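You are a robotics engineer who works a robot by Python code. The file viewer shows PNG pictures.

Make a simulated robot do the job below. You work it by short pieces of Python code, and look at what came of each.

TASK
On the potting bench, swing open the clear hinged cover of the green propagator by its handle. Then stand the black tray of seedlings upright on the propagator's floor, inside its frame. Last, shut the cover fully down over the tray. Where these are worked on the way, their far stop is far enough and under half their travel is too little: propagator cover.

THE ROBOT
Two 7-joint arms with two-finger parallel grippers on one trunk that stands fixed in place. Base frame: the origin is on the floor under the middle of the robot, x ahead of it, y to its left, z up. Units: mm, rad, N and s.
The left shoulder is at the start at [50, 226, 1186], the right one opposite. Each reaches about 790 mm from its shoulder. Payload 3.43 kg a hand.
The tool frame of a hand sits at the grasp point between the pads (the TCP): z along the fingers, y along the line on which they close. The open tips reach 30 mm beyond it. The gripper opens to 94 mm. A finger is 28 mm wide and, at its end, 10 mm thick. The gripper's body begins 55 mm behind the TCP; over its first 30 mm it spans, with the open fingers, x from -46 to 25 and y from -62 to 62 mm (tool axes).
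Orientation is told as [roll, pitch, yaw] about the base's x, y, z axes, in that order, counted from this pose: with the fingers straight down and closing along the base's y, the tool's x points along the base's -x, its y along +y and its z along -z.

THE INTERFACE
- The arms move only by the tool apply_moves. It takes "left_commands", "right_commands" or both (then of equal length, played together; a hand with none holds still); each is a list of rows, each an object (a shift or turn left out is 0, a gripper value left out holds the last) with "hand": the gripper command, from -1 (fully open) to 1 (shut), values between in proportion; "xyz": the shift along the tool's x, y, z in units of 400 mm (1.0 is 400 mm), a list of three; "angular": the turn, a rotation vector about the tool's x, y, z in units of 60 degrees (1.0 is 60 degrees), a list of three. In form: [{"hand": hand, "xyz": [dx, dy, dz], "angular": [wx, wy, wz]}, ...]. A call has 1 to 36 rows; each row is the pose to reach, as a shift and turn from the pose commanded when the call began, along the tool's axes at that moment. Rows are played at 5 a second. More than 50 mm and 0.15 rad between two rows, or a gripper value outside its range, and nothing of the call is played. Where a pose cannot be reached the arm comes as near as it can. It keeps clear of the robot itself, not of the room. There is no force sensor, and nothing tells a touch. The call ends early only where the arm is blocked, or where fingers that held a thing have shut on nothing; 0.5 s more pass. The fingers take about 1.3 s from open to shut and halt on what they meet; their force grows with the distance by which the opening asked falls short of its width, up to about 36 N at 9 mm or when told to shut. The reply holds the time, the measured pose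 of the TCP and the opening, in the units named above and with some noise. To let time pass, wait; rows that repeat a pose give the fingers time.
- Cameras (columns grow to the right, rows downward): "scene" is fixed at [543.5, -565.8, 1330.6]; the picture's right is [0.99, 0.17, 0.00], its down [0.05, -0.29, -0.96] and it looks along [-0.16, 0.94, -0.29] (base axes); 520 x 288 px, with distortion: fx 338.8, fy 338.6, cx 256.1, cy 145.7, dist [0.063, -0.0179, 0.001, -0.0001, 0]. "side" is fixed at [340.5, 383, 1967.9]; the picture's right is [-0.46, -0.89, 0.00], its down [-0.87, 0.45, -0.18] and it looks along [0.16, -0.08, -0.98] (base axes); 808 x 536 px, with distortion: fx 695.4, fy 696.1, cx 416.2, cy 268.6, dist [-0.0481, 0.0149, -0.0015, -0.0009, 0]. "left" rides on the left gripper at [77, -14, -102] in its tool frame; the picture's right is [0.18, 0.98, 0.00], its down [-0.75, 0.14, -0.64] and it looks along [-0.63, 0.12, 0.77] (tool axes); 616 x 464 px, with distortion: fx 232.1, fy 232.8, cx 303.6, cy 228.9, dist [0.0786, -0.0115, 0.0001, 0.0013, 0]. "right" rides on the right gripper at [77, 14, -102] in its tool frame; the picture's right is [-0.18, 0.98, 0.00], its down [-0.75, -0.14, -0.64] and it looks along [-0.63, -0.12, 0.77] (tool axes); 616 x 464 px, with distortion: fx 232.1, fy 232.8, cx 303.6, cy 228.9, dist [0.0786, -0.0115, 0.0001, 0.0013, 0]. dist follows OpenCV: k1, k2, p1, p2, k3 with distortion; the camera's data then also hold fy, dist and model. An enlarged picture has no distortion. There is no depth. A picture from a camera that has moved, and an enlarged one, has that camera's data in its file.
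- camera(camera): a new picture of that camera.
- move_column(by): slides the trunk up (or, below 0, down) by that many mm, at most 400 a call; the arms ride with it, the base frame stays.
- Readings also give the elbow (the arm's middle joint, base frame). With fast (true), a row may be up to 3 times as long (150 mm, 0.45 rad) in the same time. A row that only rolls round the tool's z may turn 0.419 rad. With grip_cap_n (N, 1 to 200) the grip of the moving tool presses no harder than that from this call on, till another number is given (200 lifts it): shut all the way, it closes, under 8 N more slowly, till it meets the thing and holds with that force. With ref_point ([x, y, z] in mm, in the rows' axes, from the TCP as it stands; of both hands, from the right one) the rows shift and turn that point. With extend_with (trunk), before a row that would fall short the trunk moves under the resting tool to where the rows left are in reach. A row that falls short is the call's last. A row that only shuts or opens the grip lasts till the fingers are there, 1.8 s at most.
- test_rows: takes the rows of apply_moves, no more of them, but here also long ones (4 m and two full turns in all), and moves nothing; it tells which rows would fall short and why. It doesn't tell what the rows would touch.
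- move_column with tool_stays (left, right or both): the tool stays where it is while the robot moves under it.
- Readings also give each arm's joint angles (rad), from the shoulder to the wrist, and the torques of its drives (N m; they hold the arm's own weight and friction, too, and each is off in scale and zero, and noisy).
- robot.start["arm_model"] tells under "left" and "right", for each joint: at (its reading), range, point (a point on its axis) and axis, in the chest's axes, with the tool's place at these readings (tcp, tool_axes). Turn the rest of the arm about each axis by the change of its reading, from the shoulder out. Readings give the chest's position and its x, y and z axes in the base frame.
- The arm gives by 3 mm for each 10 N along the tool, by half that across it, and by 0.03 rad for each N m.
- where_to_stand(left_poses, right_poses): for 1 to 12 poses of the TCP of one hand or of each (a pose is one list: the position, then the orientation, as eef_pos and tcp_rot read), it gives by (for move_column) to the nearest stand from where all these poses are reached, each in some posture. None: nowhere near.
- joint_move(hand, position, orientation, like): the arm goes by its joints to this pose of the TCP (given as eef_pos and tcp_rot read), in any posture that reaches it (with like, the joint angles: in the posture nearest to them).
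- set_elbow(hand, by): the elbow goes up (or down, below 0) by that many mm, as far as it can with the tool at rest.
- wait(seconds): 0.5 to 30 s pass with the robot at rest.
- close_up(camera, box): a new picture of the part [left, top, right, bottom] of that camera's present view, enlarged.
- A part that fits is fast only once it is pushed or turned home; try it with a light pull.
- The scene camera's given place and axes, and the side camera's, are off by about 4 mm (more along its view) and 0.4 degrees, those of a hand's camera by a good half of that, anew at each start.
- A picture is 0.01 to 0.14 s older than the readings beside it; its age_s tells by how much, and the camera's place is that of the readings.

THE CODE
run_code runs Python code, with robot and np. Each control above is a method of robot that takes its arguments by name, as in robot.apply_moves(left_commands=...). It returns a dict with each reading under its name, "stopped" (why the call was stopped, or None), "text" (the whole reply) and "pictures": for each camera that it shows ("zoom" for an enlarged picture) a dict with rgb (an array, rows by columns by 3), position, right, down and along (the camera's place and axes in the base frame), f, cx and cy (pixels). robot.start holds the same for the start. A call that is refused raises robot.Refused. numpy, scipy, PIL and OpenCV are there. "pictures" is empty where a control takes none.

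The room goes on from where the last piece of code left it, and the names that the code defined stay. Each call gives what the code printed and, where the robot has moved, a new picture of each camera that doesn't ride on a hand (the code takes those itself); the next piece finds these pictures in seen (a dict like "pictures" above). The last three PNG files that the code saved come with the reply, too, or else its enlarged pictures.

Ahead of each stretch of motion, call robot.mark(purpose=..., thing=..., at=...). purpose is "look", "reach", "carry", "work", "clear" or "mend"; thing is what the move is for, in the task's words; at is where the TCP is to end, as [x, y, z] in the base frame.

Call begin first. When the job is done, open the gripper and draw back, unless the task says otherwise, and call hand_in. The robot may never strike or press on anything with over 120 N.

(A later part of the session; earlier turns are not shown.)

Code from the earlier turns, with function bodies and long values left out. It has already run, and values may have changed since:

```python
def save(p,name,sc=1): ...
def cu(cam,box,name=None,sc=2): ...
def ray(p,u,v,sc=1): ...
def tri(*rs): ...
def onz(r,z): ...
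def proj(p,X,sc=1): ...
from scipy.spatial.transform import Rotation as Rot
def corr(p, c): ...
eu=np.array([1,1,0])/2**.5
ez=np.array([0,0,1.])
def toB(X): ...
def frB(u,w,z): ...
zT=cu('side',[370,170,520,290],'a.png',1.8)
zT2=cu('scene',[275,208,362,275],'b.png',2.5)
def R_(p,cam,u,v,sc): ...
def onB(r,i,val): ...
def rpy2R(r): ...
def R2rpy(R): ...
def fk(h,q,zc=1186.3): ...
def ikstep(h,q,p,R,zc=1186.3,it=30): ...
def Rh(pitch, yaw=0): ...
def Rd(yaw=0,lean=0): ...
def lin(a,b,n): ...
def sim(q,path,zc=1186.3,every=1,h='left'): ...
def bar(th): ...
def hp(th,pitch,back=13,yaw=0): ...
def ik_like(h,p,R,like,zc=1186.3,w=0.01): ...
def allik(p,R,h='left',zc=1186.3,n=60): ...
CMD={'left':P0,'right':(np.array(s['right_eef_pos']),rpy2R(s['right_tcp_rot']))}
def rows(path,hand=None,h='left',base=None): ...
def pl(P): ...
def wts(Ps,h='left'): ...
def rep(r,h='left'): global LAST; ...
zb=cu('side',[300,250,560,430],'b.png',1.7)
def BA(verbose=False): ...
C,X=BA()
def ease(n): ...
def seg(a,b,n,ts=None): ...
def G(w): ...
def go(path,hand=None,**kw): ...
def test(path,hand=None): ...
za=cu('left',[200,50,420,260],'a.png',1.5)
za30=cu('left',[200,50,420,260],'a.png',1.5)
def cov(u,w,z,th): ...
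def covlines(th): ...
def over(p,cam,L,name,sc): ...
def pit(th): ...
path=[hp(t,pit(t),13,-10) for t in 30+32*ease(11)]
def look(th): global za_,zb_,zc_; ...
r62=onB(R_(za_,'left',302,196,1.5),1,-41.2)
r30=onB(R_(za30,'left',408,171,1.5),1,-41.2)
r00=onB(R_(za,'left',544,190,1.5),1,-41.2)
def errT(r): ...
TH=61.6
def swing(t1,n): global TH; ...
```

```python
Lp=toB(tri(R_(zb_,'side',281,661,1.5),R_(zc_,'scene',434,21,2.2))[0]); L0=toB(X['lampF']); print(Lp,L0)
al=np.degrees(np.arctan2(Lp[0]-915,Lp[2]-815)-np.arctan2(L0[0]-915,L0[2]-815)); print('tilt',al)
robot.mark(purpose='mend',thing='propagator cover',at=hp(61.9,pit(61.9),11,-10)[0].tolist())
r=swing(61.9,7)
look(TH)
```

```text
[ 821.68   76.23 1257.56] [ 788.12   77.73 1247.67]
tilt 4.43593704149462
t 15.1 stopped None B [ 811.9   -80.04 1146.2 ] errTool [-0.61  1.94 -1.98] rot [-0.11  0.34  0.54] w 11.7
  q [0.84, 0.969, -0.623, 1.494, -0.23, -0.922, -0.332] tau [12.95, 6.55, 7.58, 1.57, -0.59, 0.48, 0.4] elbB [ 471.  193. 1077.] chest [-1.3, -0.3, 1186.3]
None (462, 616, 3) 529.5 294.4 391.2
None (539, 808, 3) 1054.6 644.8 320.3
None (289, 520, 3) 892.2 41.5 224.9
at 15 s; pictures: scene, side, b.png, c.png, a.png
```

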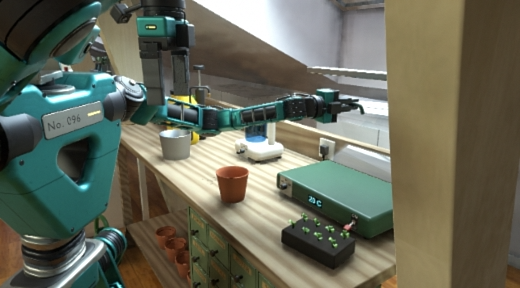

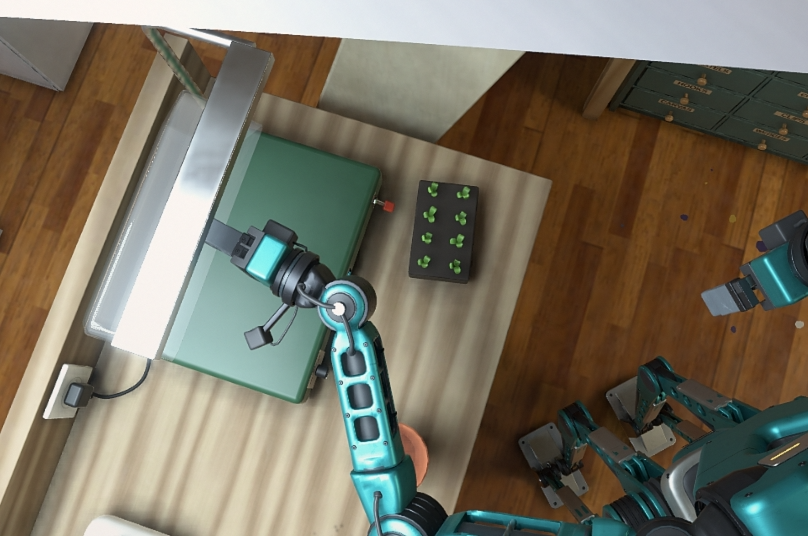

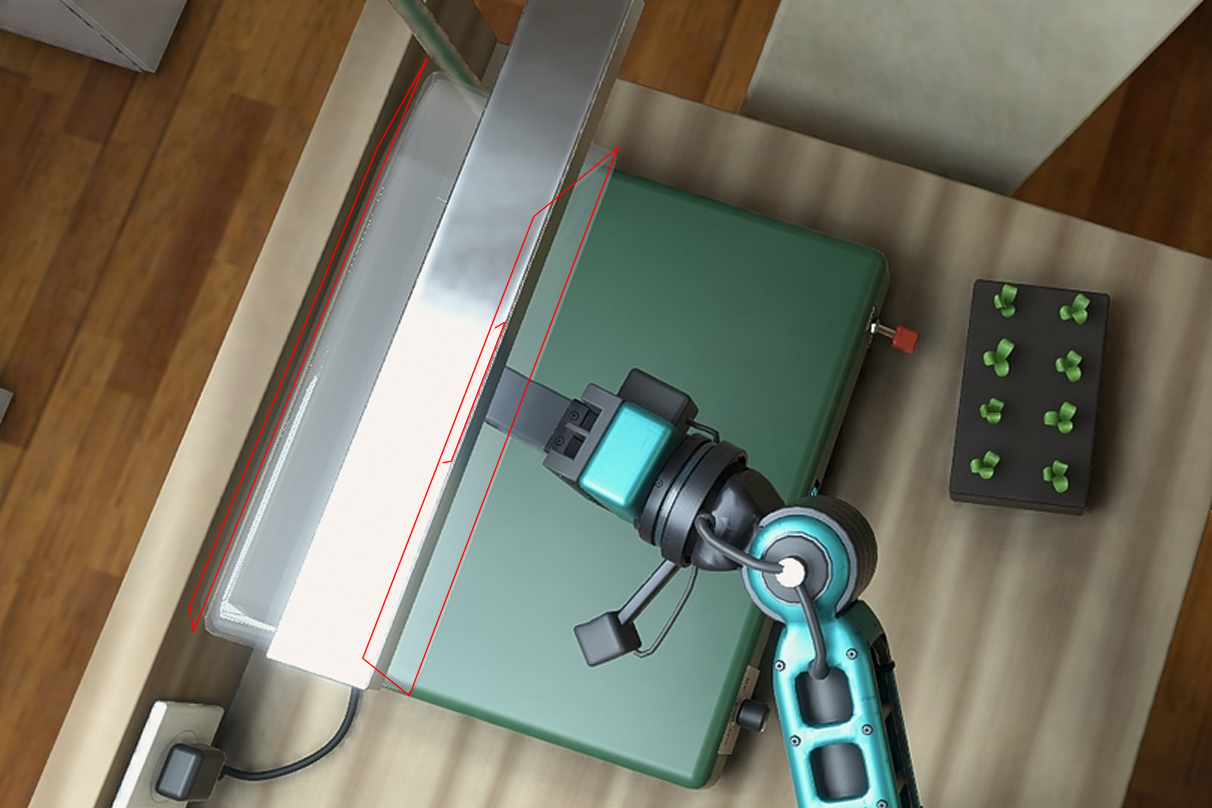

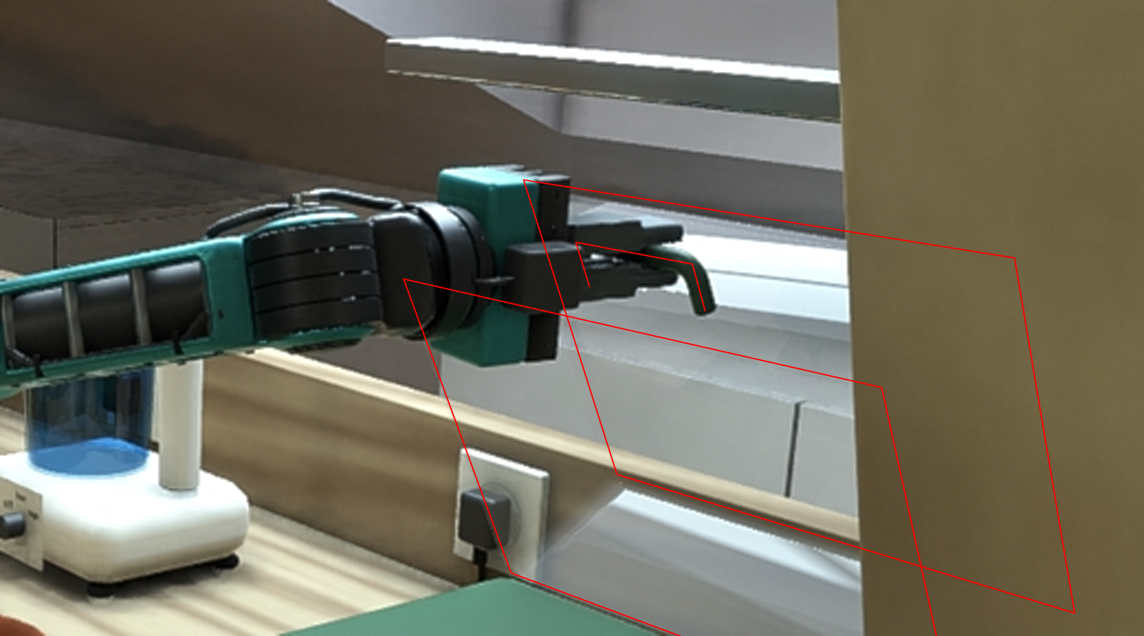

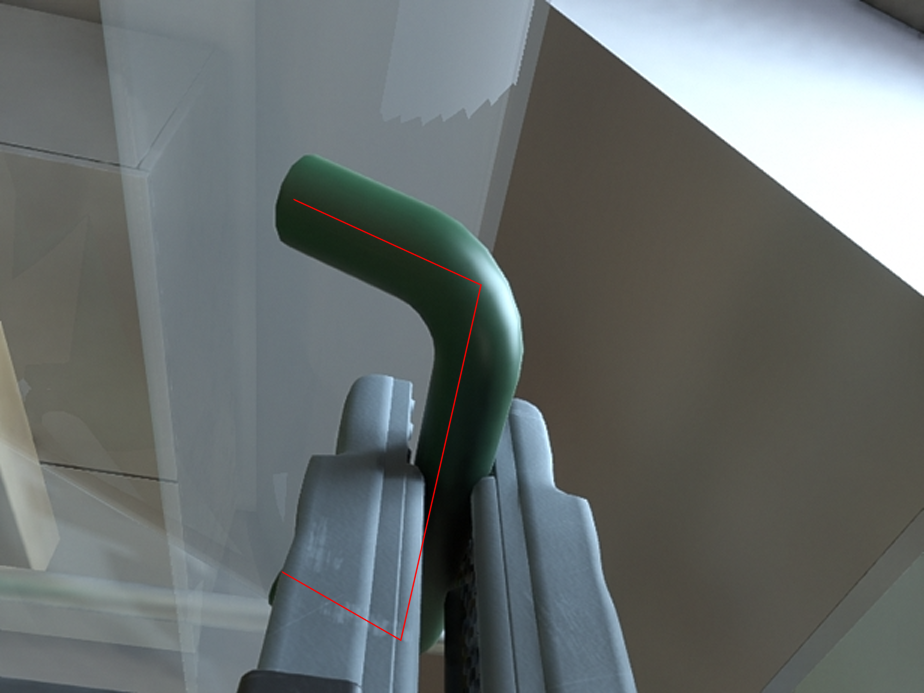

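```python
Ro=CMD['left'][1]; po=CMD['left'][0]; OPEN_MEAS=np.array(LAST['left_eef_pos'])
robot.mark(purpose='clear',thing='propagator cover handle',at=(po-110*Ro[:,2]).tolist())
p1=po+Ro@np.array([0,2.5,-2]); p2=po+Ro@np.array([0,3,-3]); p3=po+Ro@np.array([0,3,-8])
go([(p1,Ro),(p2,Ro),(p3,Ro)],G(22))
look(TH)
```

```text
t 16.2 stopped None B [ 806.1   -79.05 1146.3 ] errTool [-0.64 -0.94  0.14] rot [ 0.06 -0.12  0.25] w 21.7
  q [0.824, 0.99, -0.614, 1.538, -0.208, -0.937, -0.33] tau [12.29, 6.14, 6.63, 3.15, -0.79, 0.35, -0.04] elbB [ 469.  205. 1078.] chest [0.4, -0.5, 1185.4]
None (462, 616, 3) 529.5 294.4 391.2
None (539, 808, 3) 1054.6 644.8 320.3
None (289, 520, 3) 892.2 41.5 224.9
at 16 s; pictures: scene, side, b.png, c.png, a.png
```

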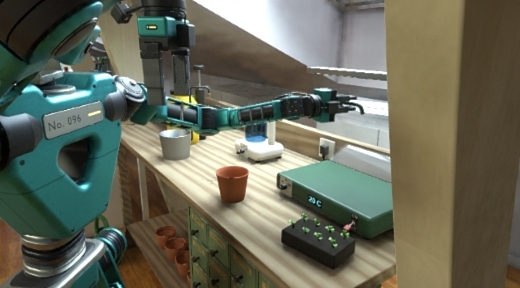

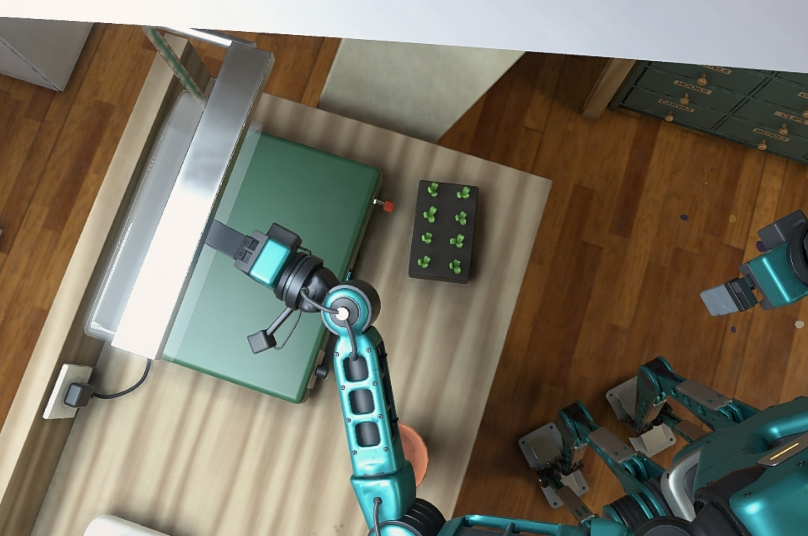

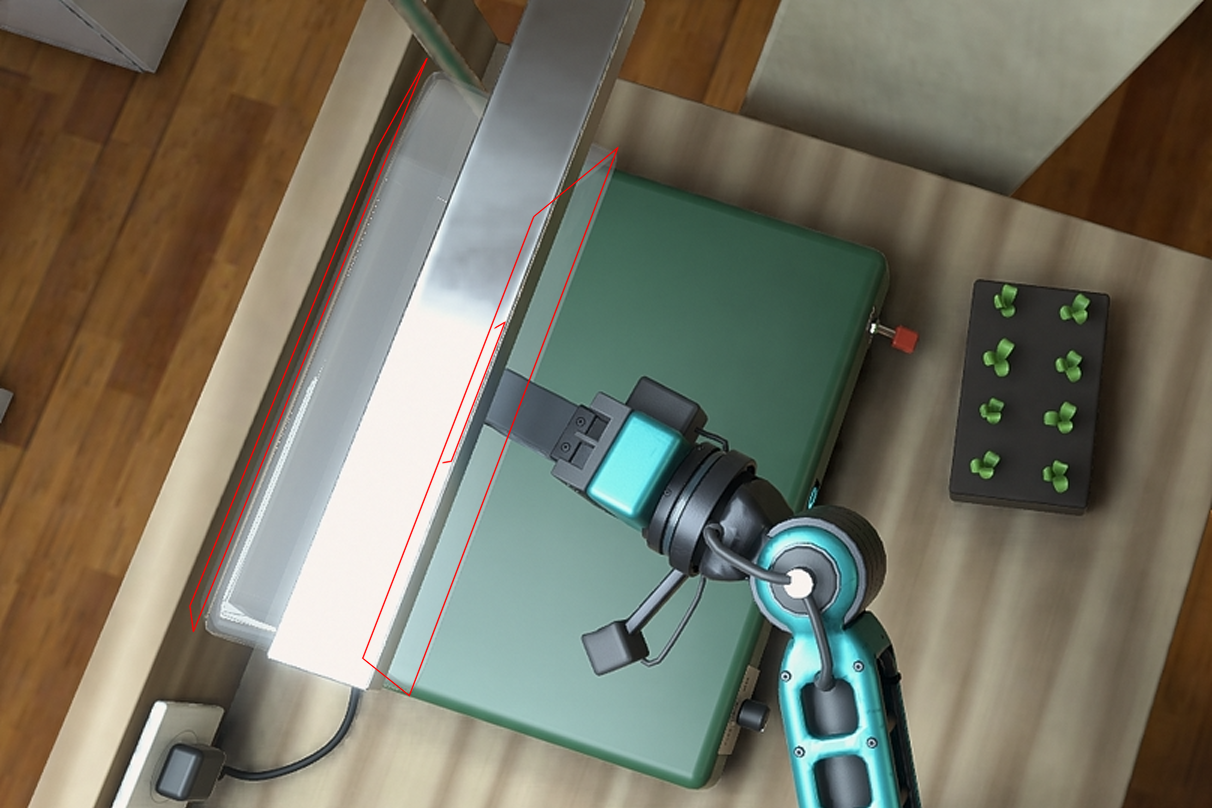

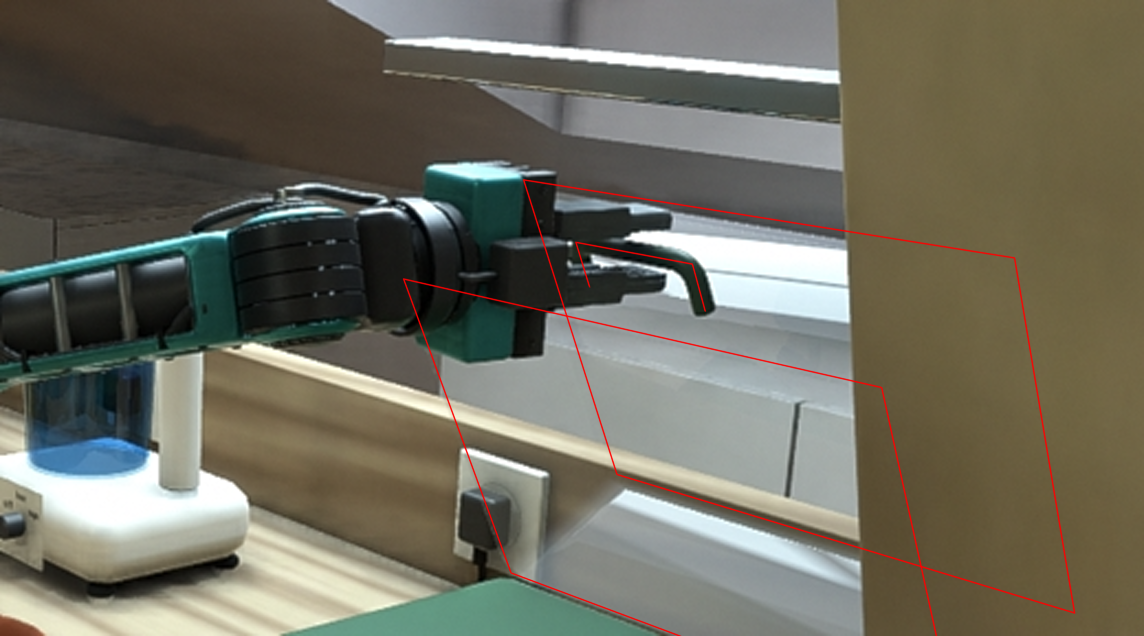

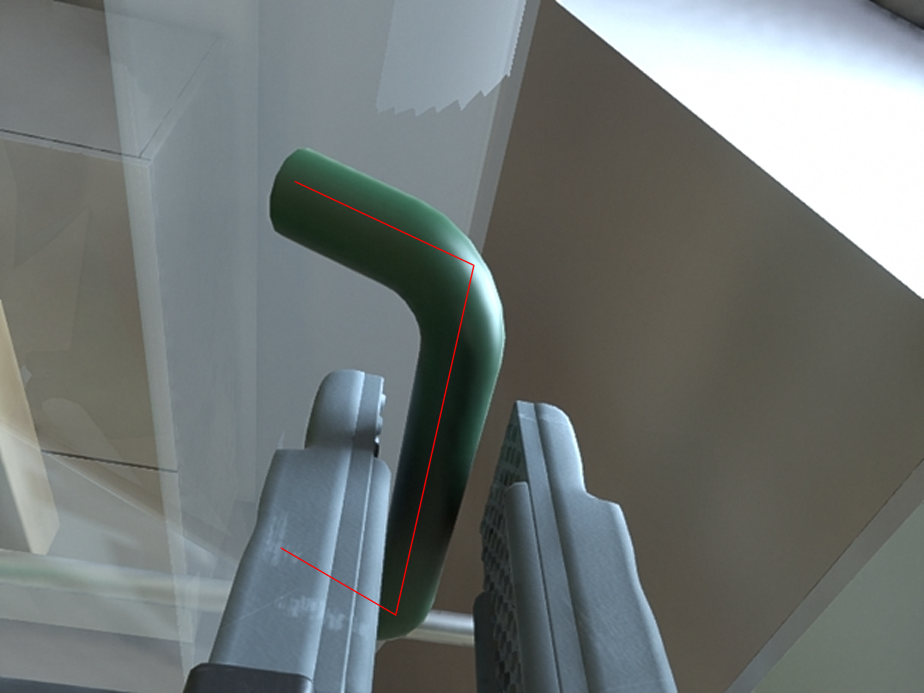

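```python
REL=(CMD['left'][0].copy(),CMD['left'][1].copy())
def interp(a,b,t):
    return (a[0]+(b[0]-a[0])*t, a[1]@Rot.from_rotvec(Rot.from_matrix(a[1].T@b[1]).as_rotvec()*t).as_matrix())
def dist(a,b): return np.hypot(np.linalg.norm(a[0]-b[0]),280*Rot.from_matrix(a[1].T@b[1]).magnitude())
def smooth(W,rad,vmax=36,acc=10):
    # waypoints with rounded corners, trapezoid speed (mm per row)
    D=[W[0]]
    for i in range(1,len(W)-1):
        r=rad[i-1] if isinstance(rad,(list,tuple)) else rad
        a=interp(W[i],W[i-1],min(0.5 if i>1 else 1,r/dist(W[i],W[i-1]))); b=interp(W[i],W[i+1],min(0.5 if i<len(W)-2 else 1,r/dist(W[i],W[i+1])))
        l=D[-1]; D+=[interp(l,a,t) for t in np.linspace(0,1,20)[1:]]
        D+=[interp(interp(a,W[i],t),interp(W[i],b,t),t) for t in np.linspace(0,1,20)[1:]]
    l=D[-1]; D+=[interp(l,W[-1],t) for t in np.linspace(0,1,20)[1:]]
    S=np.r_[0,np.cumsum([dist(D[i],D[i+1])+1e-9 for i in range(len(D)-1)])]
    n=2
    while True:
        k=np.arange(n); v=np.minimum(vmax,acc*(np.minimum(k,n-1-k)+0.6))
        if v.sum()>=S[-1]: break
        n+=1
    out=[]
    for x in np.cumsum(v)*S[-1]/v.sum():
        j=min(np.searchsorted(S,x),len(D)-1); out.append(interp(D[j-1],D[j],min(1,(x-S[j-1])/(S[j]-S[j-1]))))
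    out[-1]=W[-1]
    return out
def nvec(y): return frB(np.cos(np.radians(y)),np.sin(np.radians(y)),0)
def dvec(y): return nvec(y+90)
ZT=857.
def hook(u,w,y,gap=0,dz=0,lean=20,lat=-4):
    R=Rd(y,lean); E=frB(u,w,ZT+dz)+nvec(y)*(50+gap)+dvec(y)*lat
    return (E-R@np.array([14,0,8.]),R)
def pinch(u,w,y,zc,depth=22,pitch=0):
    R=Rot.from_rotvec(ez*np.radians(y)).as_matrix()@Rh(pitch,0)
    return (frB(u,w,zc)-R[:,2]*(50+30-depth),R)
P=[toB(onz(R_(zT,'side',*q,1.8),856)) for q in [(516,100),(429,822),(1000,152),(922,875),(540,82),(980,131),(450,843),(900,893)]]
d=toB(dvec(11.1)); n=toB(nvec(11.1)); TC=np.mean([q@n for q in P[:4]])*n+np.mean([q@d for q in P[4:]])*d; print(TC)
for q in [(1203,3),(1060,500),(972,850)]: print('edge',onB(R_(zb,'side',*q,1.7),2,815))
cur=CMD['left']
W=[cur,(cur[0]-cur[1][:,2]*90,cur[1]),hook(TC[0],TC[1],11.1,6,75),hook(TC[0],TC[1],11.1,6,0)]
p_reach=smooth(W,[60,50]); print(len(p_reach))
for yf in (0,-10):
    drag=[hook(TC[0]+(426-TC[0])*t,TC[1],11.1+(yf-11.1)*t) for t in np.linspace(0,1,4)]
    nxt=[hook(426,TC[1],yf,8,60),interp(hook(426,TC[1],yf,-110,70),pinch(426,TC[1],yf,900,-25),0.5),pinch(426,TC[1],yf,836,-25),pinch(426,TC[1],yf,836),pinch(440,TC[1],yf,940),pinch(705,-82,0,912)]
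    test(p_reach[1::2]+drag+nxt)
q=sim(np.array(LAST['left_joint angles']),p_reach,every=4)
q=sim(q,drag+nxt)
```

```text
[ 553.56 -240.      0.  ]
edge [ 401.9  -260.71  815.  ]
edge [400.45 -87.63 815.  ]
edge [395.6   27.91 815.  ]
26
left hand would fall short: row 20, 21, 22, 23 (row 20: joint 2, 3, 6 at its end (1 is at the shoulder); short by 29.0 mm and 0.314 rad; another posture of the arm reaches the last pose; with extend_with the robot looks for a place from which the rows are in reach)
left hand would fall short: row 20, 21, 22, 23 (row 20: joint 3, 6 at its end (1 is at the shoulder); short by 29.0 mm and 0.314 rad; another posture of the arm reaches the last pose; with extend_with the robot looks for a place from which the rows are in reach)
3 [ 729.  -69. 1142.] [ 0.68  1.08 -0.58  1.87 -0.21 -1.21 -0.24] e0.000 elb [ 458.  232. 1077.] wr [ 541.  -42. 1145.]
7 [ 695. -101. 1101.] [ 0.73  0.77 -0.58  1.82 -0.3  -1.59 -0.08] e0.000 elb [ 454.  153. 1030.] wr [ 509. -115. 1139.]
11 [ 674. -137. 1058.] [ 0.79  0.5  -0.52  1.63 -0.35 -1.81  0.15] e0.000 elb [ 437.   74. 1008.] wr [ 509. -179. 1141.]
15 [ 653. -173. 1015.] [ 0.84  0.28 -0.39  1.43 -0.33 -1.9   0.43] e0.000 elb [ 412.   14. 1004.] wr [ 522. -221. 1143.]
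19 [ 633. -209.  972.] [ 0.87  0.11 -0.2   1.26 -0.28 -1.9   0.73] e0.000 elb [ 388.  -27. 1006.] wr [ 543. -241. 1136.]
23 [ 620. -231.  890.] [ 0.8   0.03 -0.07  1.12 -0.23 -1.72  0.96] e0.000 elb [365. -34. 989.] wr [ 556. -244. 1069.]
25 [ 620. -231.  869.] [ 0.78  0.03 -0.07  1.08 -0.23 -1.67  0.97] e0.000 elb [361. -31. 984.] wr [ 556. -244. 1048.]
0 [ 614. -232.  869.] [ 0.77  0.02 -0.07  1.1  -0.23 -1.68  0.98] e0.000 elb [358. -31. 981.] wr [ 550. -245. 1048.]
1 [ 572. -240.  869.] [ 0.66 -0.01 -0.12  1.29 -0.22 -1.74  0.9 ] e0.000 elb [334. -23. 959.] wr [ 507. -244. 1048.]
2 [ 529. -247.  869.] [ 0.57 -0.04 -0.18  1.44 -0.22 -1.79  0.84] e0.000 elb [312. -15. 942.] wr [ 464. -244. 1048.]
3 [ 485. -254.  869.] [ 0.49 -0.07 -0.25  1.56 -0.21 -1.82  0.79] e0.000 elb [290.  -7. 929.] wr [ 421. -243. 1048.]
4 [ 493. -256.  929.] [ 0.6  -0.07 -0.23  1.61 -0.2  -1.97  0.75] e0.000 elb [309. -28. 948.] wr [ 429. -245. 1108.]
5 [ 350. -229.  920.] [ 0.26 -0.16 -0.81  1.78 -1.03 -2.01  0.28] e0.001 elb [213.  17. 902.] wr [ 193. -250. 1025.]
6 [ 323. -222.  836.] [ 0.23  0.09 -1.26  1.45 -1.29 -1.83  0.13] e0.000 elb [254.  75. 892.] wr [ 135. -189.  836.]
7 [ 369. -230.  836.] [ 0.29  0.14 -1.21  1.44 -1.22 -1.75  0.15] e0.000 elb [277.  75. 897.] wr [ 182. -197.  836.]
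8 [ 383. -230.  940.] [ 0.36  0.2  -1.16  1.79 -1.19 -1.81 -0.18] e0.000 elb [307.  74. 907.] wr [ 196. -197.  940.]
9 [647. -82. 912.] [ 0.35  0.76 -0.8   1.67 -0.81 -1.42  0.17] e0.000 elb [400. 200. 975.] wr [457. -82. 912.]
at 16 s; pictures: scene, side
```

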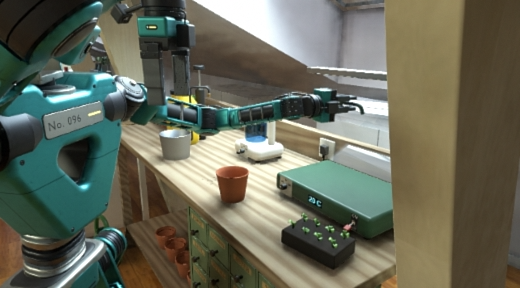

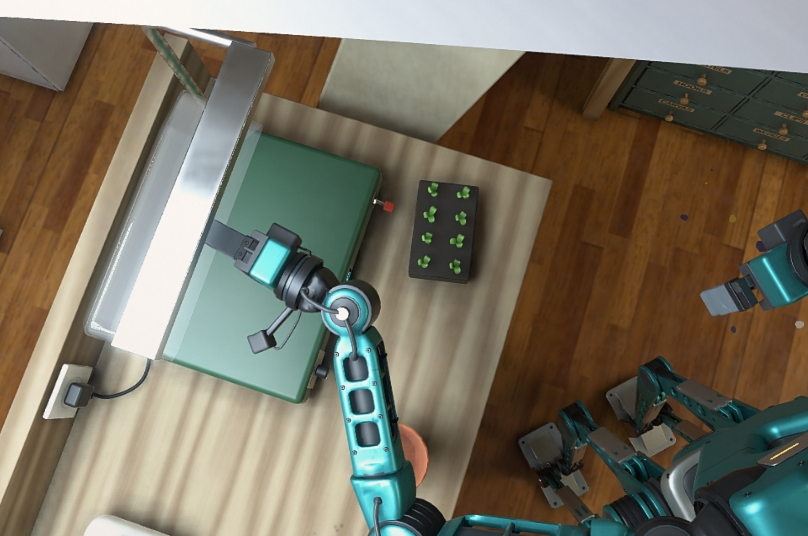

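```python
def tst(path): return robot.test_rows(left_commands=rows(path))['text'][:150]
for lean in (20,30):
  for yf in (-10,-20):
    W=[cur,(cur[0]-cur[1][:,2]*90,cur[1]),hook(TC[0],TC[1],11.1,6,60,lean),hook(TC[0],TC[1],11.1,6,0,lean)]
    drag=[hook(TC[0]+(426-TC[0])*t,TC[1],11.1+(yf-11.1)*t,lean=lean) for t in np.linspace(0,1,4)]
    for ym in (0,-20,-35):
        mid=interp(hook(426,TC[1],yf,-110,60,lean),pinch(426,TC[1],yf,880,-25),0.5); mid=(mid[0],Rot.from_rotvec(ez*np.radians(ym)).as_matrix()@mid[1])
        nxt=[hook(426,TC[1],yf,8,45,lean),mid,pinch(426,TC[1],yf,836,-25),pinch(426,TC[1],yf,836),pinch(440,TC[1],yf,930),pinch(705,-82,0,912)]
        print(lean,yf,ym,tst(W[1:]+drag+nxt))
```

```text
20 -10 0 left hand would fall short: row 10, 11, 12, 13 (row 10: joint 3, 6 at its end (1 is at the shoulder); short by 24.0 mm and 0.314 rad; another posture 
20 -10 -20 every row is in reach
20 -10 -35 every row is in reach
20 -20 0 every row is in reach
20 -20 -20 every row is in reach
20 -20 -35 every row is in reach
30 -10 0 every row is in reach
30 -10 -20 every row is in reach
30 -10 -35 every row is in reach
30 -20 0 every row is in reach
30 -20 -20 every row is in reach
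30 -20 -35 every row is in reach
at 16 s; pictures: scene, side
```

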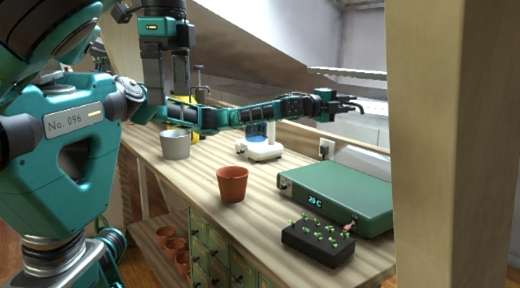

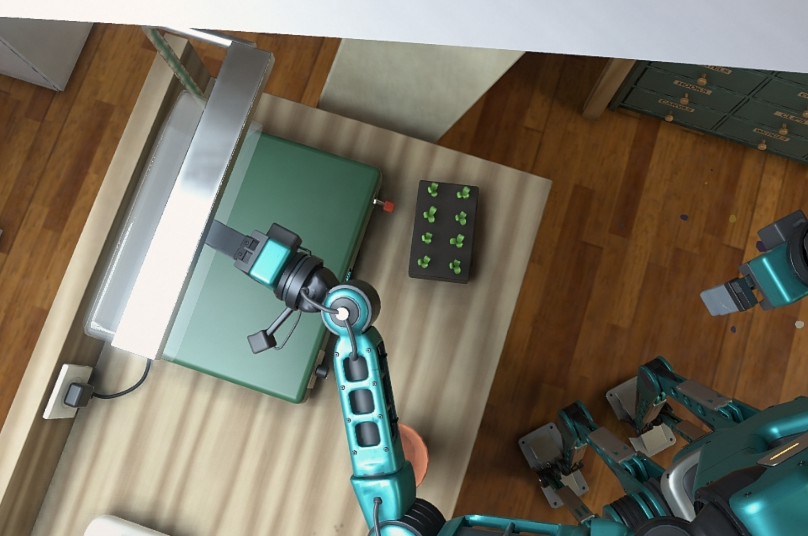

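```python
LN=25
W=[cur,(cur[0]-cur[1][:,2]*100,cur[1]),hook(TC[0],TC[1],11.1,6,75,LN),hook(TC[0],TC[1],11.1,6,0,LN)]
p_reach=smooth(W,[50,45],acc=8); print(len(p_reach)); print(tst(p_reach))
hand=[G(22)]*3+[-1]*(len(p_reach)-3)
robot.mark(purpose='reach',thing='black tray of seedlings',at=W[-1][0].tolist())
go(p_reach,hand)
zc_=cu('scene',[255,170,405,285],'c.png',2.2)
lh=robot.camera(camera='left')['pictures']['left']; save(lh,'a.png',1.8)
```

```text
27
every row is in reach
t 21.9 stopped None B [ 617.45 -229.81  869.4 ] errTool [0.92 1.7  0.42] rot [0.   0.19 0.01] w 94.3
  q [0.742, 0.033, -0.117, 1.134, -0.272, -1.646, 1.004] tau [15.51, -0.13, 0.14, 6.38, -0.36, 0.27, -0.03] elbB [357. -27. 976.] chest [0.3, -0.4, 1185.2]
c.png (289, 520, 3) 859.4 74.7 -60.8
at 22 s; pictures: scene, side, c.png, a.png
```

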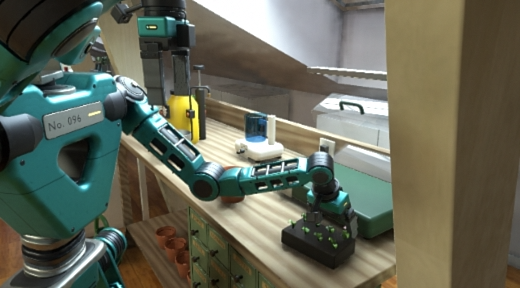

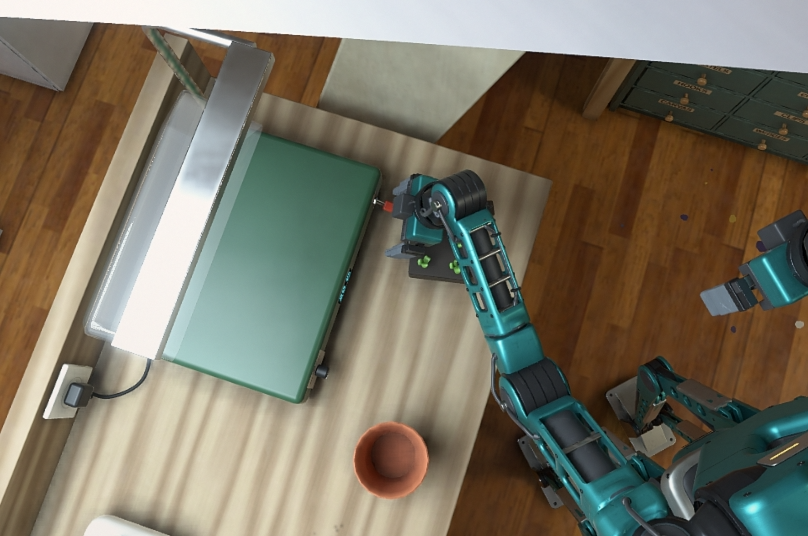

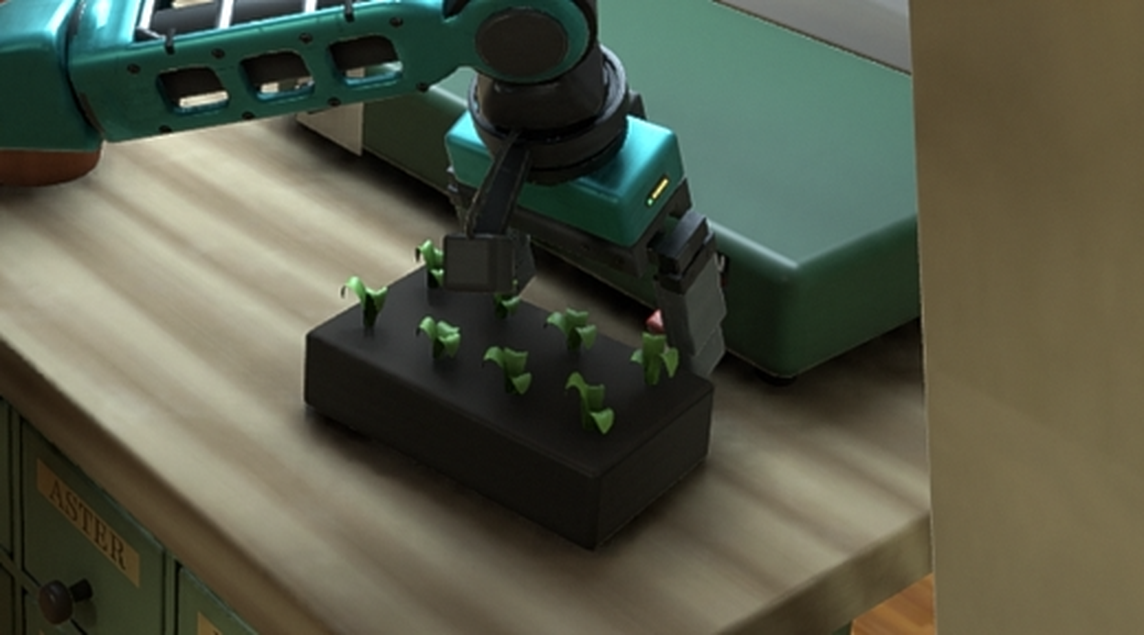

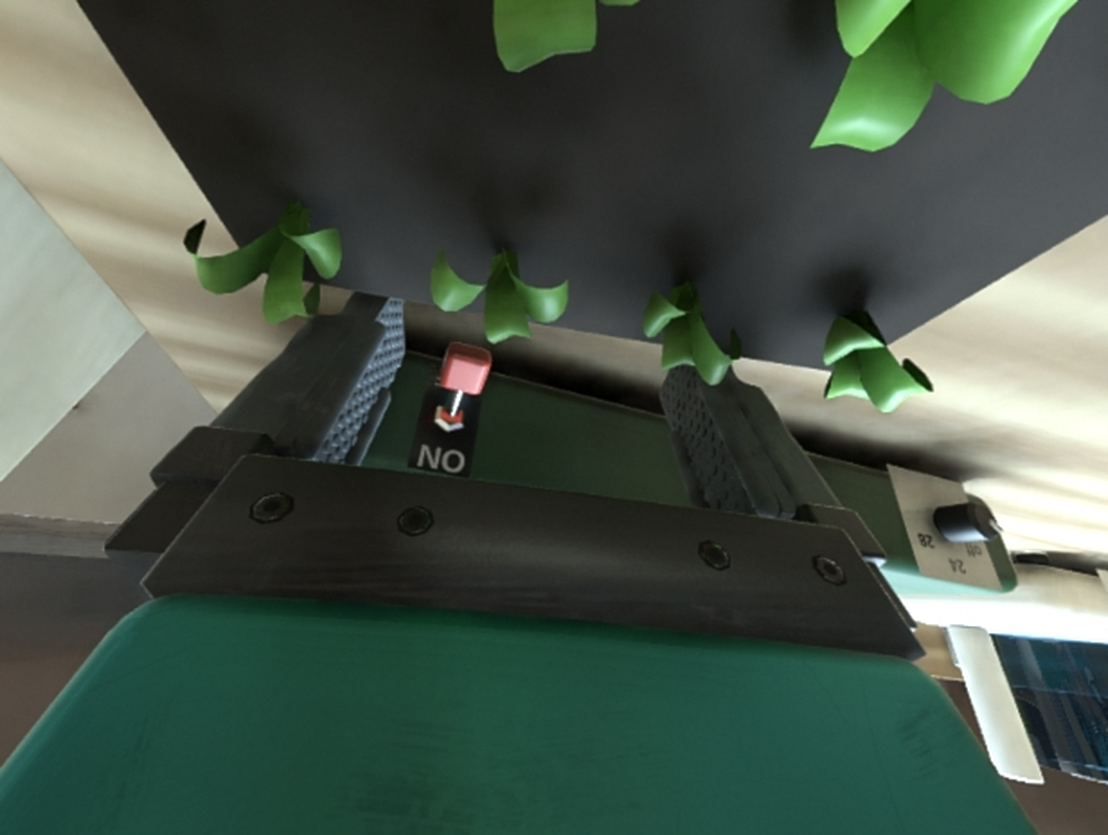

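```python
ze=cu('side',[480,160,580,330])
g=np.array(ze['rgb']).astype(float)[:,:,2]
for v in range(110,500,60):
    e0=proj(corr(ze,C['side']),np.array([frB(401,w,815) for w in np.linspace(-400,-100,200)])); u0=int(np.interp(v,e0[:,1],e0[:,0]))
    row=g[v-1:v+2,u0-20:u0+20].mean(0); k=np.argmin(np.diff(row)); print(onB(R_(ze,'side',u0-20+k+0.5,v,1),2,815))
YF=-12; UE=428
path=[]
for t in ease(14):
    sdist=t*(TC[0]-UE+5)-5; f=max(sdist,0)/(TC[0]-UE)
    y=11.1+(YF-11.1)*f
    w=TC[1]-(TC[0]-UE)*np.radians(11.1*f+(YF-11.1)*f*f/2)
    path.append(hook(TC[0]-max(sdist,0),w,y,1+max(-sdist,0),0,LN))
print(tst(path))
robot.mark(purpose='work',thing='black tray of seedlings',at=path[-1][0].tolist())
go(path,-1)
zc_=cu('scene',[205,170,385,288],'c.png',2.2)
zb_=cu('side',[420,170,620,350],'b.png',1.5)
lh=robot.camera(camera='left')['pictures']['left']; save(lh,'a.png',1.8)
```

```text
None (539, 808, 3) 2198.0 43.1 343.9
[ 401.14 -364.04  815.  ]
[ 402.27 -328.39  815.  ]
[ 401.84 -293.59  815.  ]
[ 402.44 -258.81  815.  ]
[ 402.02 -224.7   815.  ]
[ 402.1  -190.76  815.  ]
[ 411.23 -154.26  815.  ]
every row is in reach
t 25.2 stopped None B [ 484.86 -253.64  870.4 ] errTool [ 1.39  1.52 -0.91] rot [ 0.24 -0.27  0.15] w 94.3
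  q [0.461, -0.024, -0.314, 1.614, -0.222, -1.768, 0.808] tau [10.78, -1.45, 0.64, 5.82, -0.21, -0.03, -0.1] elbB [294.   8. 926.] chest [0.2, -0.3, 1185.4]
c.png (289, 520, 3) 839.3 165.0 -59.6
b.png (539, 808, 3) 2072.8 92.7 294.6
at 25 s; pictures: scene, side, c.png, b.png, a.png
```

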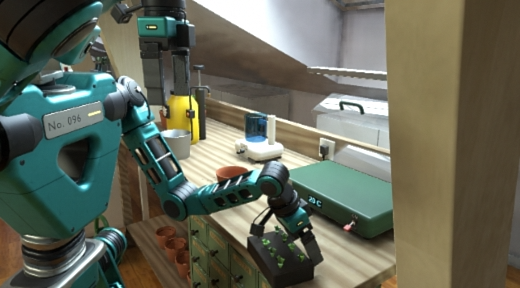

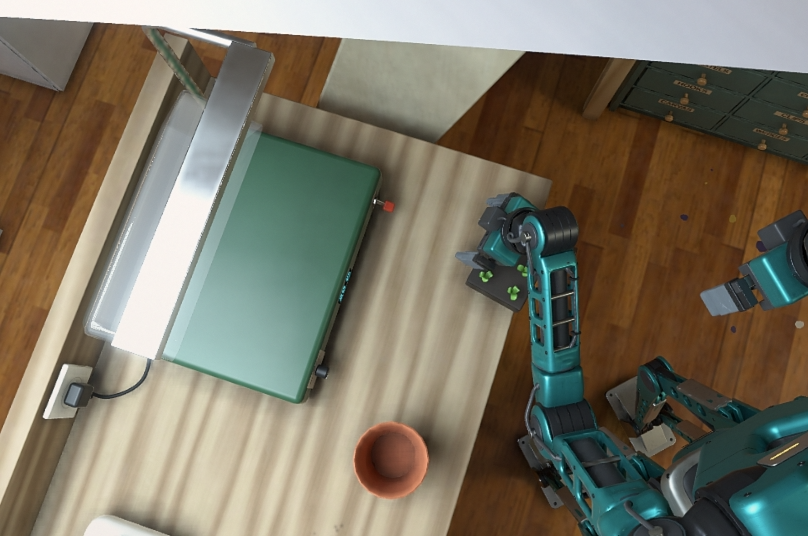

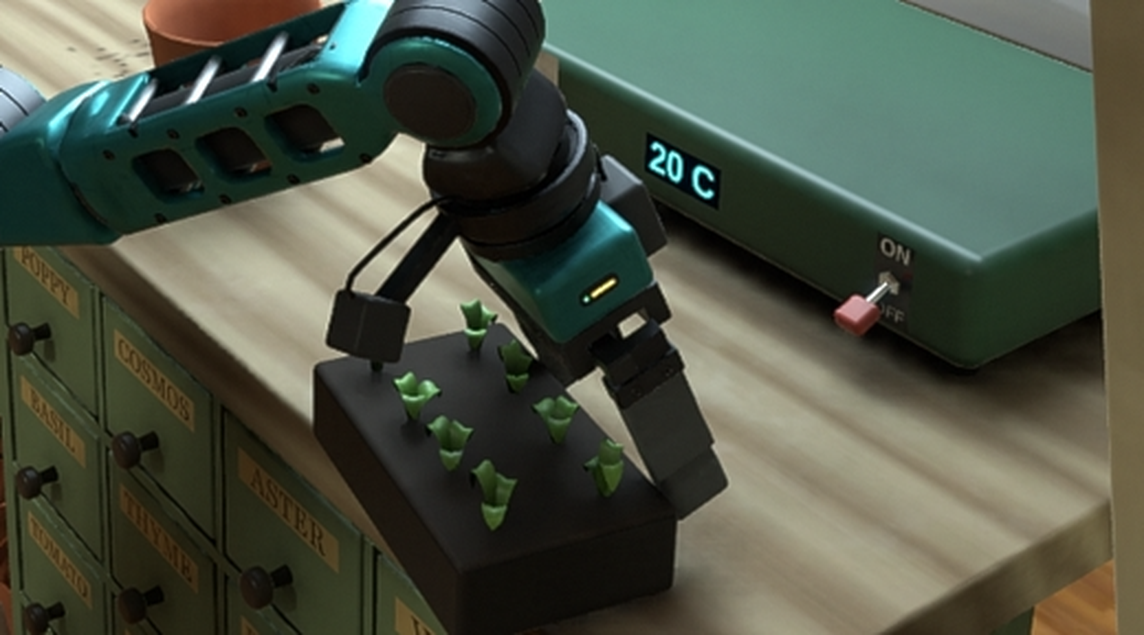

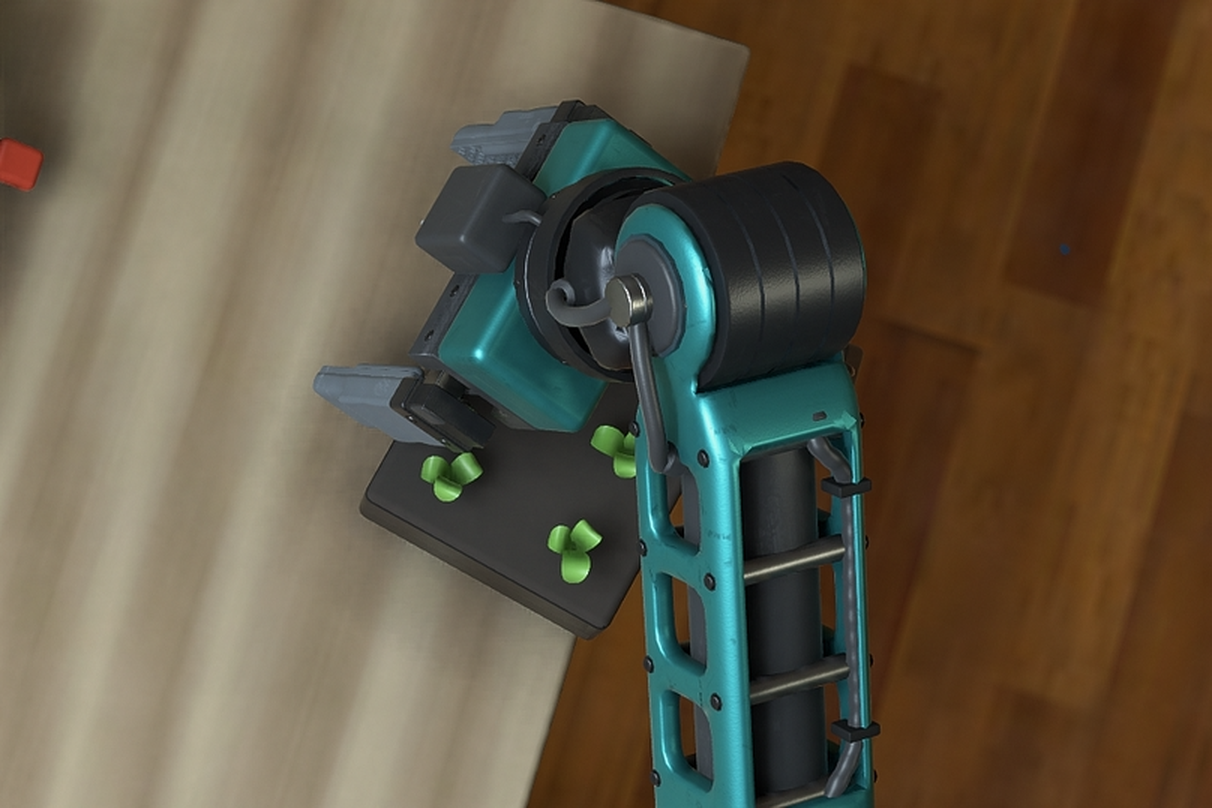

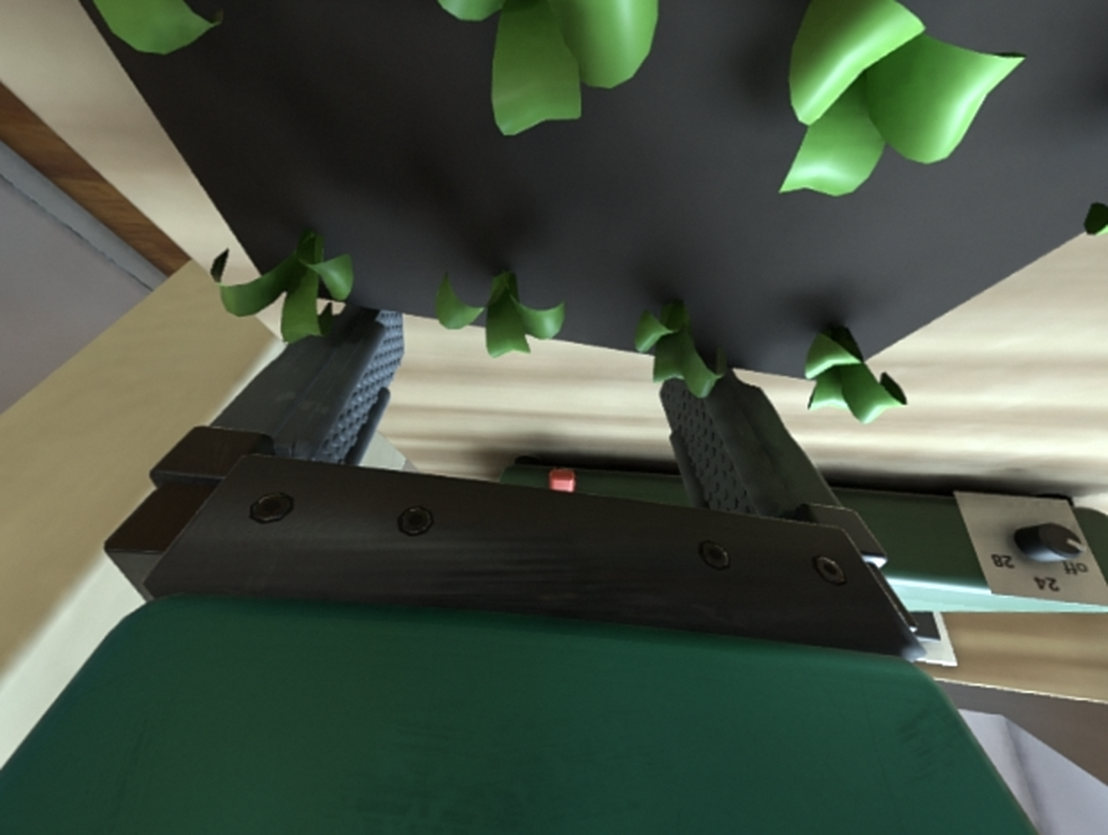

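```python
def traylines(u,w,y,z0=815,z1=857):
    c=frB(u,w,0); n_,d2=nvec(y),dvec(y); L=[]
    cs=[c+a*50*n_+b*80*d2 for a,b in [(1,1),(1,-1),(-1,-1),(-1,1),(1,1)]]
    for z in (z0,z1): L.append([q+ez*z for q in cs])
    for q in cs[:4]: L.append([q+ez*z0,q+ez*z1])
    return L
Q=[toB(onz(R_(zb_,'side',*q,1.5),856)) for q in [(372,501),(595,626),(368,486),(392,442),(608,622),(638,569)]]
d=Q[0]-Q[1]; y=np.degrees(np.arctan2(d[1],d[0])); n=toB(nvec(y)); d=toB(dvec(y))
print(y,[q@n for q in Q[2:]]); T2=np.mean([q@n for q in Q[2:]])*n+(Q[0]@d-80)*d; print(T2)
over(zc_,'scene',traylines(T2[0],T2[1],y)+[[frB(402,-390,815),frB(402,0,815)]],'c.png',2.5)
over(zT2,'scene',traylines(TC[0],TC[1],11.1),'a.png',2.5)
```

```text
-12.004914100665127 [np.float64(518.4815912614442), np.float64(518.7785775799478), np.float64(419.55376867366965), np.float64(419.2653643460764)]
[ 428.85 -238.21    0.  ]
at 25 s; pictures: c.png, a.png
```

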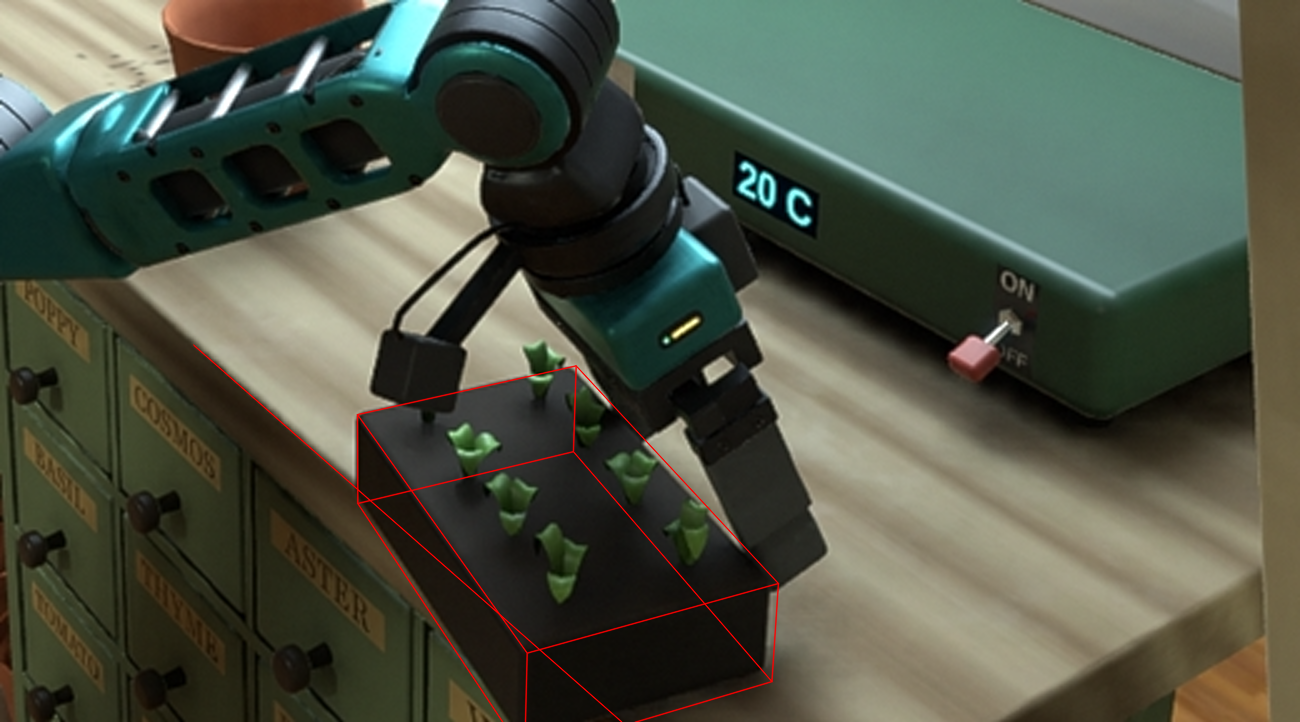

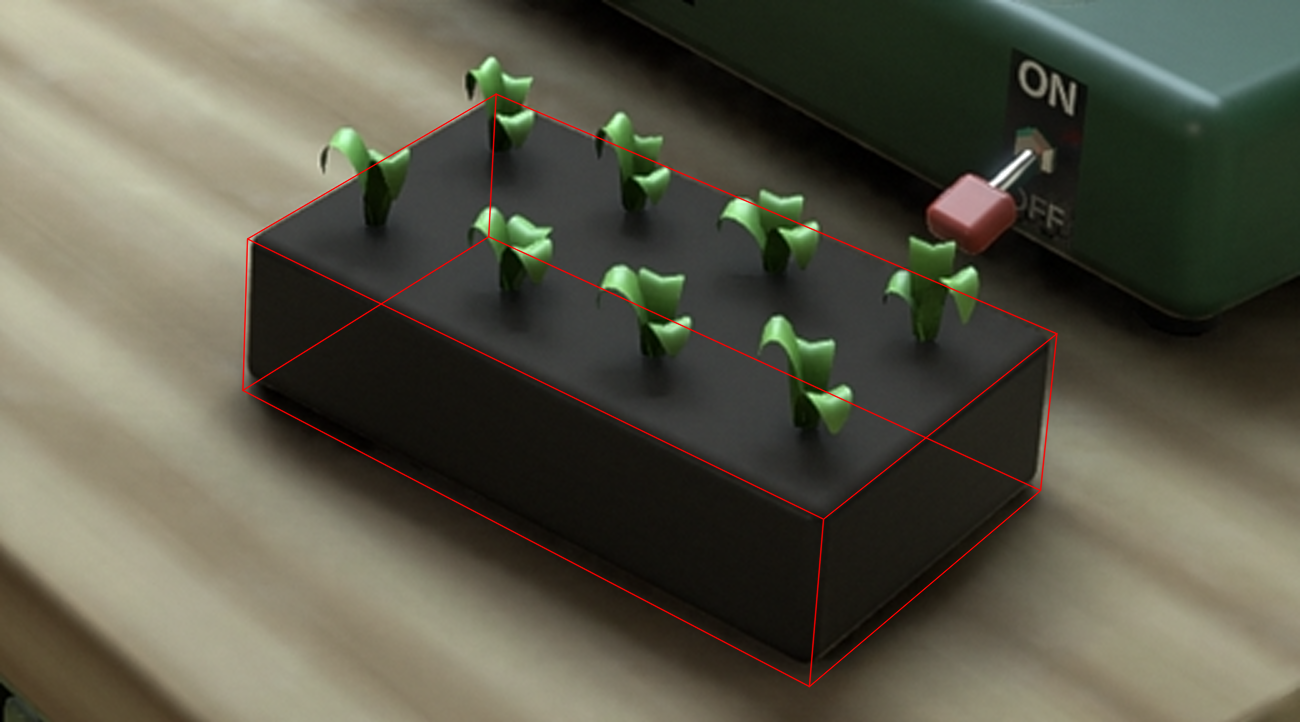

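```python
def boxpts(x,y,z,st=6):
    g=[np.linspace(a,b,max(2,int(abs(b-a)/st)+1)) for a,b in (x,y,z)]
    return np.stack(np.meshgrid(*g),-1).reshape(-1,3)
def handpts(w):
    h=w/2
    return np.vstack([boxpts((-14,14),(sg*h,sg*(h+10)),(3,30)) for sg in (1,-1)]+[boxpts((-16,16),(sg*h,sg*(h+15)),(-55,3)) for sg in (1,-1)]+
      [boxpts((-25,25),(-54,54),(-105,-55),10),boxpts((-46,-25),(-20,20),(-95,-55),10),boxpts((62,95),(-30,2),(-130,-92),10),boxpts((-42,42),(-50,50),(-235,-105),20)])
def boxd(P,c,y,half):
    L=(P-c)@np.stack([nvec(y),dvec(y),ez],1); return np.linalg.norm(np.maximum(np.abs(L)-half,0),axis=1).min()
def clear(path,ws,boxes):
    for i,(p,R) in enumerate(path):
        P=p+handpts(ws[i] if hasattr(ws,'__len__') else ws)@R.T
        print(i,toB(p).round(0),[int(boxd(P,*b)) for b in boxes],end=' | ')
    print()
UT,WT=424.,-238.
BENCH=(frB(720,300,797),0,np.array([318,690,20.]))
TRAY=(frB(UT,WT,837),-12,np.array([50,80,20.])); SEED=(frB(UT,WT,872),-12,np.array([38,75,15.]))
cur=CMD['left']
a1=(cur[0]-5*eu,cur[1])
up=(a1[0]+ez*72+eu*2,Rd(-16,32))
pg=pinch(UT,WT,-12,837,-22)
mid=interp(up,pg,0.55); mid=(frB(385,-235,945),Rot.from_rotvec(ez*np.radians(-14)).as_matrix()@mid[1])
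m2=interp(mid,pg,0.75); m2=(frB(318,-218,905),m2[1])
p_turn=smooth([a1,up,mid,m2,pg],[40,70,60],acc=8)
ws=[94]*5+[60]*(len(p_turn)-5)
clear(p_turn,[94]*8+[60]*(len(p_turn)-8),[TRAY,SEED,BENCH])
print(len(p_turn),tst([a1]+p_turn+[pinch(UT,WT,-12,837),pinch(UT+10,WT,-12,930),pinch(705,-82,0,925),pinch(705,-82,0,910)]))
```

```text
0 [ 481. -255.  874.] [2, 0, 24] | 1 [ 482. -255.  885.] [7, 2, 34] | 2 [ 482. -255.  902.] [16, 9, 52] | 3 [ 482. -255.  925.] [36, 21, 74] | 4 [ 475. -254.  941.] [48, 22, 88] | 5 [ 465. -252.  943.] [45, 15, 85] | 6 [ 454. -249.  943.] [41, 11, 81] | 7 [ 444. -247.  943.] [38, 8, 78] | 8 [ 433. -245.  944.] [41, 11, 81] | 9 [ 423. -243.  944.] [40, 10, 80] | 10 [ 413. -241.  944.] [39, 9, 79] | 11 [ 402. -239.  944.] [38, 8, 78] | 12 [ 391. -236.  943.] [36, 6, 76] | 13 [ 378. -233.  939.] [31, 1, 73] | 14 [ 366. -230.  933.] [26, 5, 70] | 15 [ 352. -227.  925.] [20, 13, 68] | 16 [ 339. -223.  917.] [20, 23, 67] | 17 [ 328. -220.  905.] [23, 33, 65] | 18 [ 323. -218.  886.] [25, 37, 57] | 19 [ 322. -217.  866.] [25, 35, 50] | 20 [ 323. -217.  850.] [23, 34, 47] | 21 [ 324. -217.  841.] [23, 34, 46] | 22 [ 324. -217.  837.] [24, 33, 45] | 
23 every row is in reach
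at 25 s; pictures: scene, side
```

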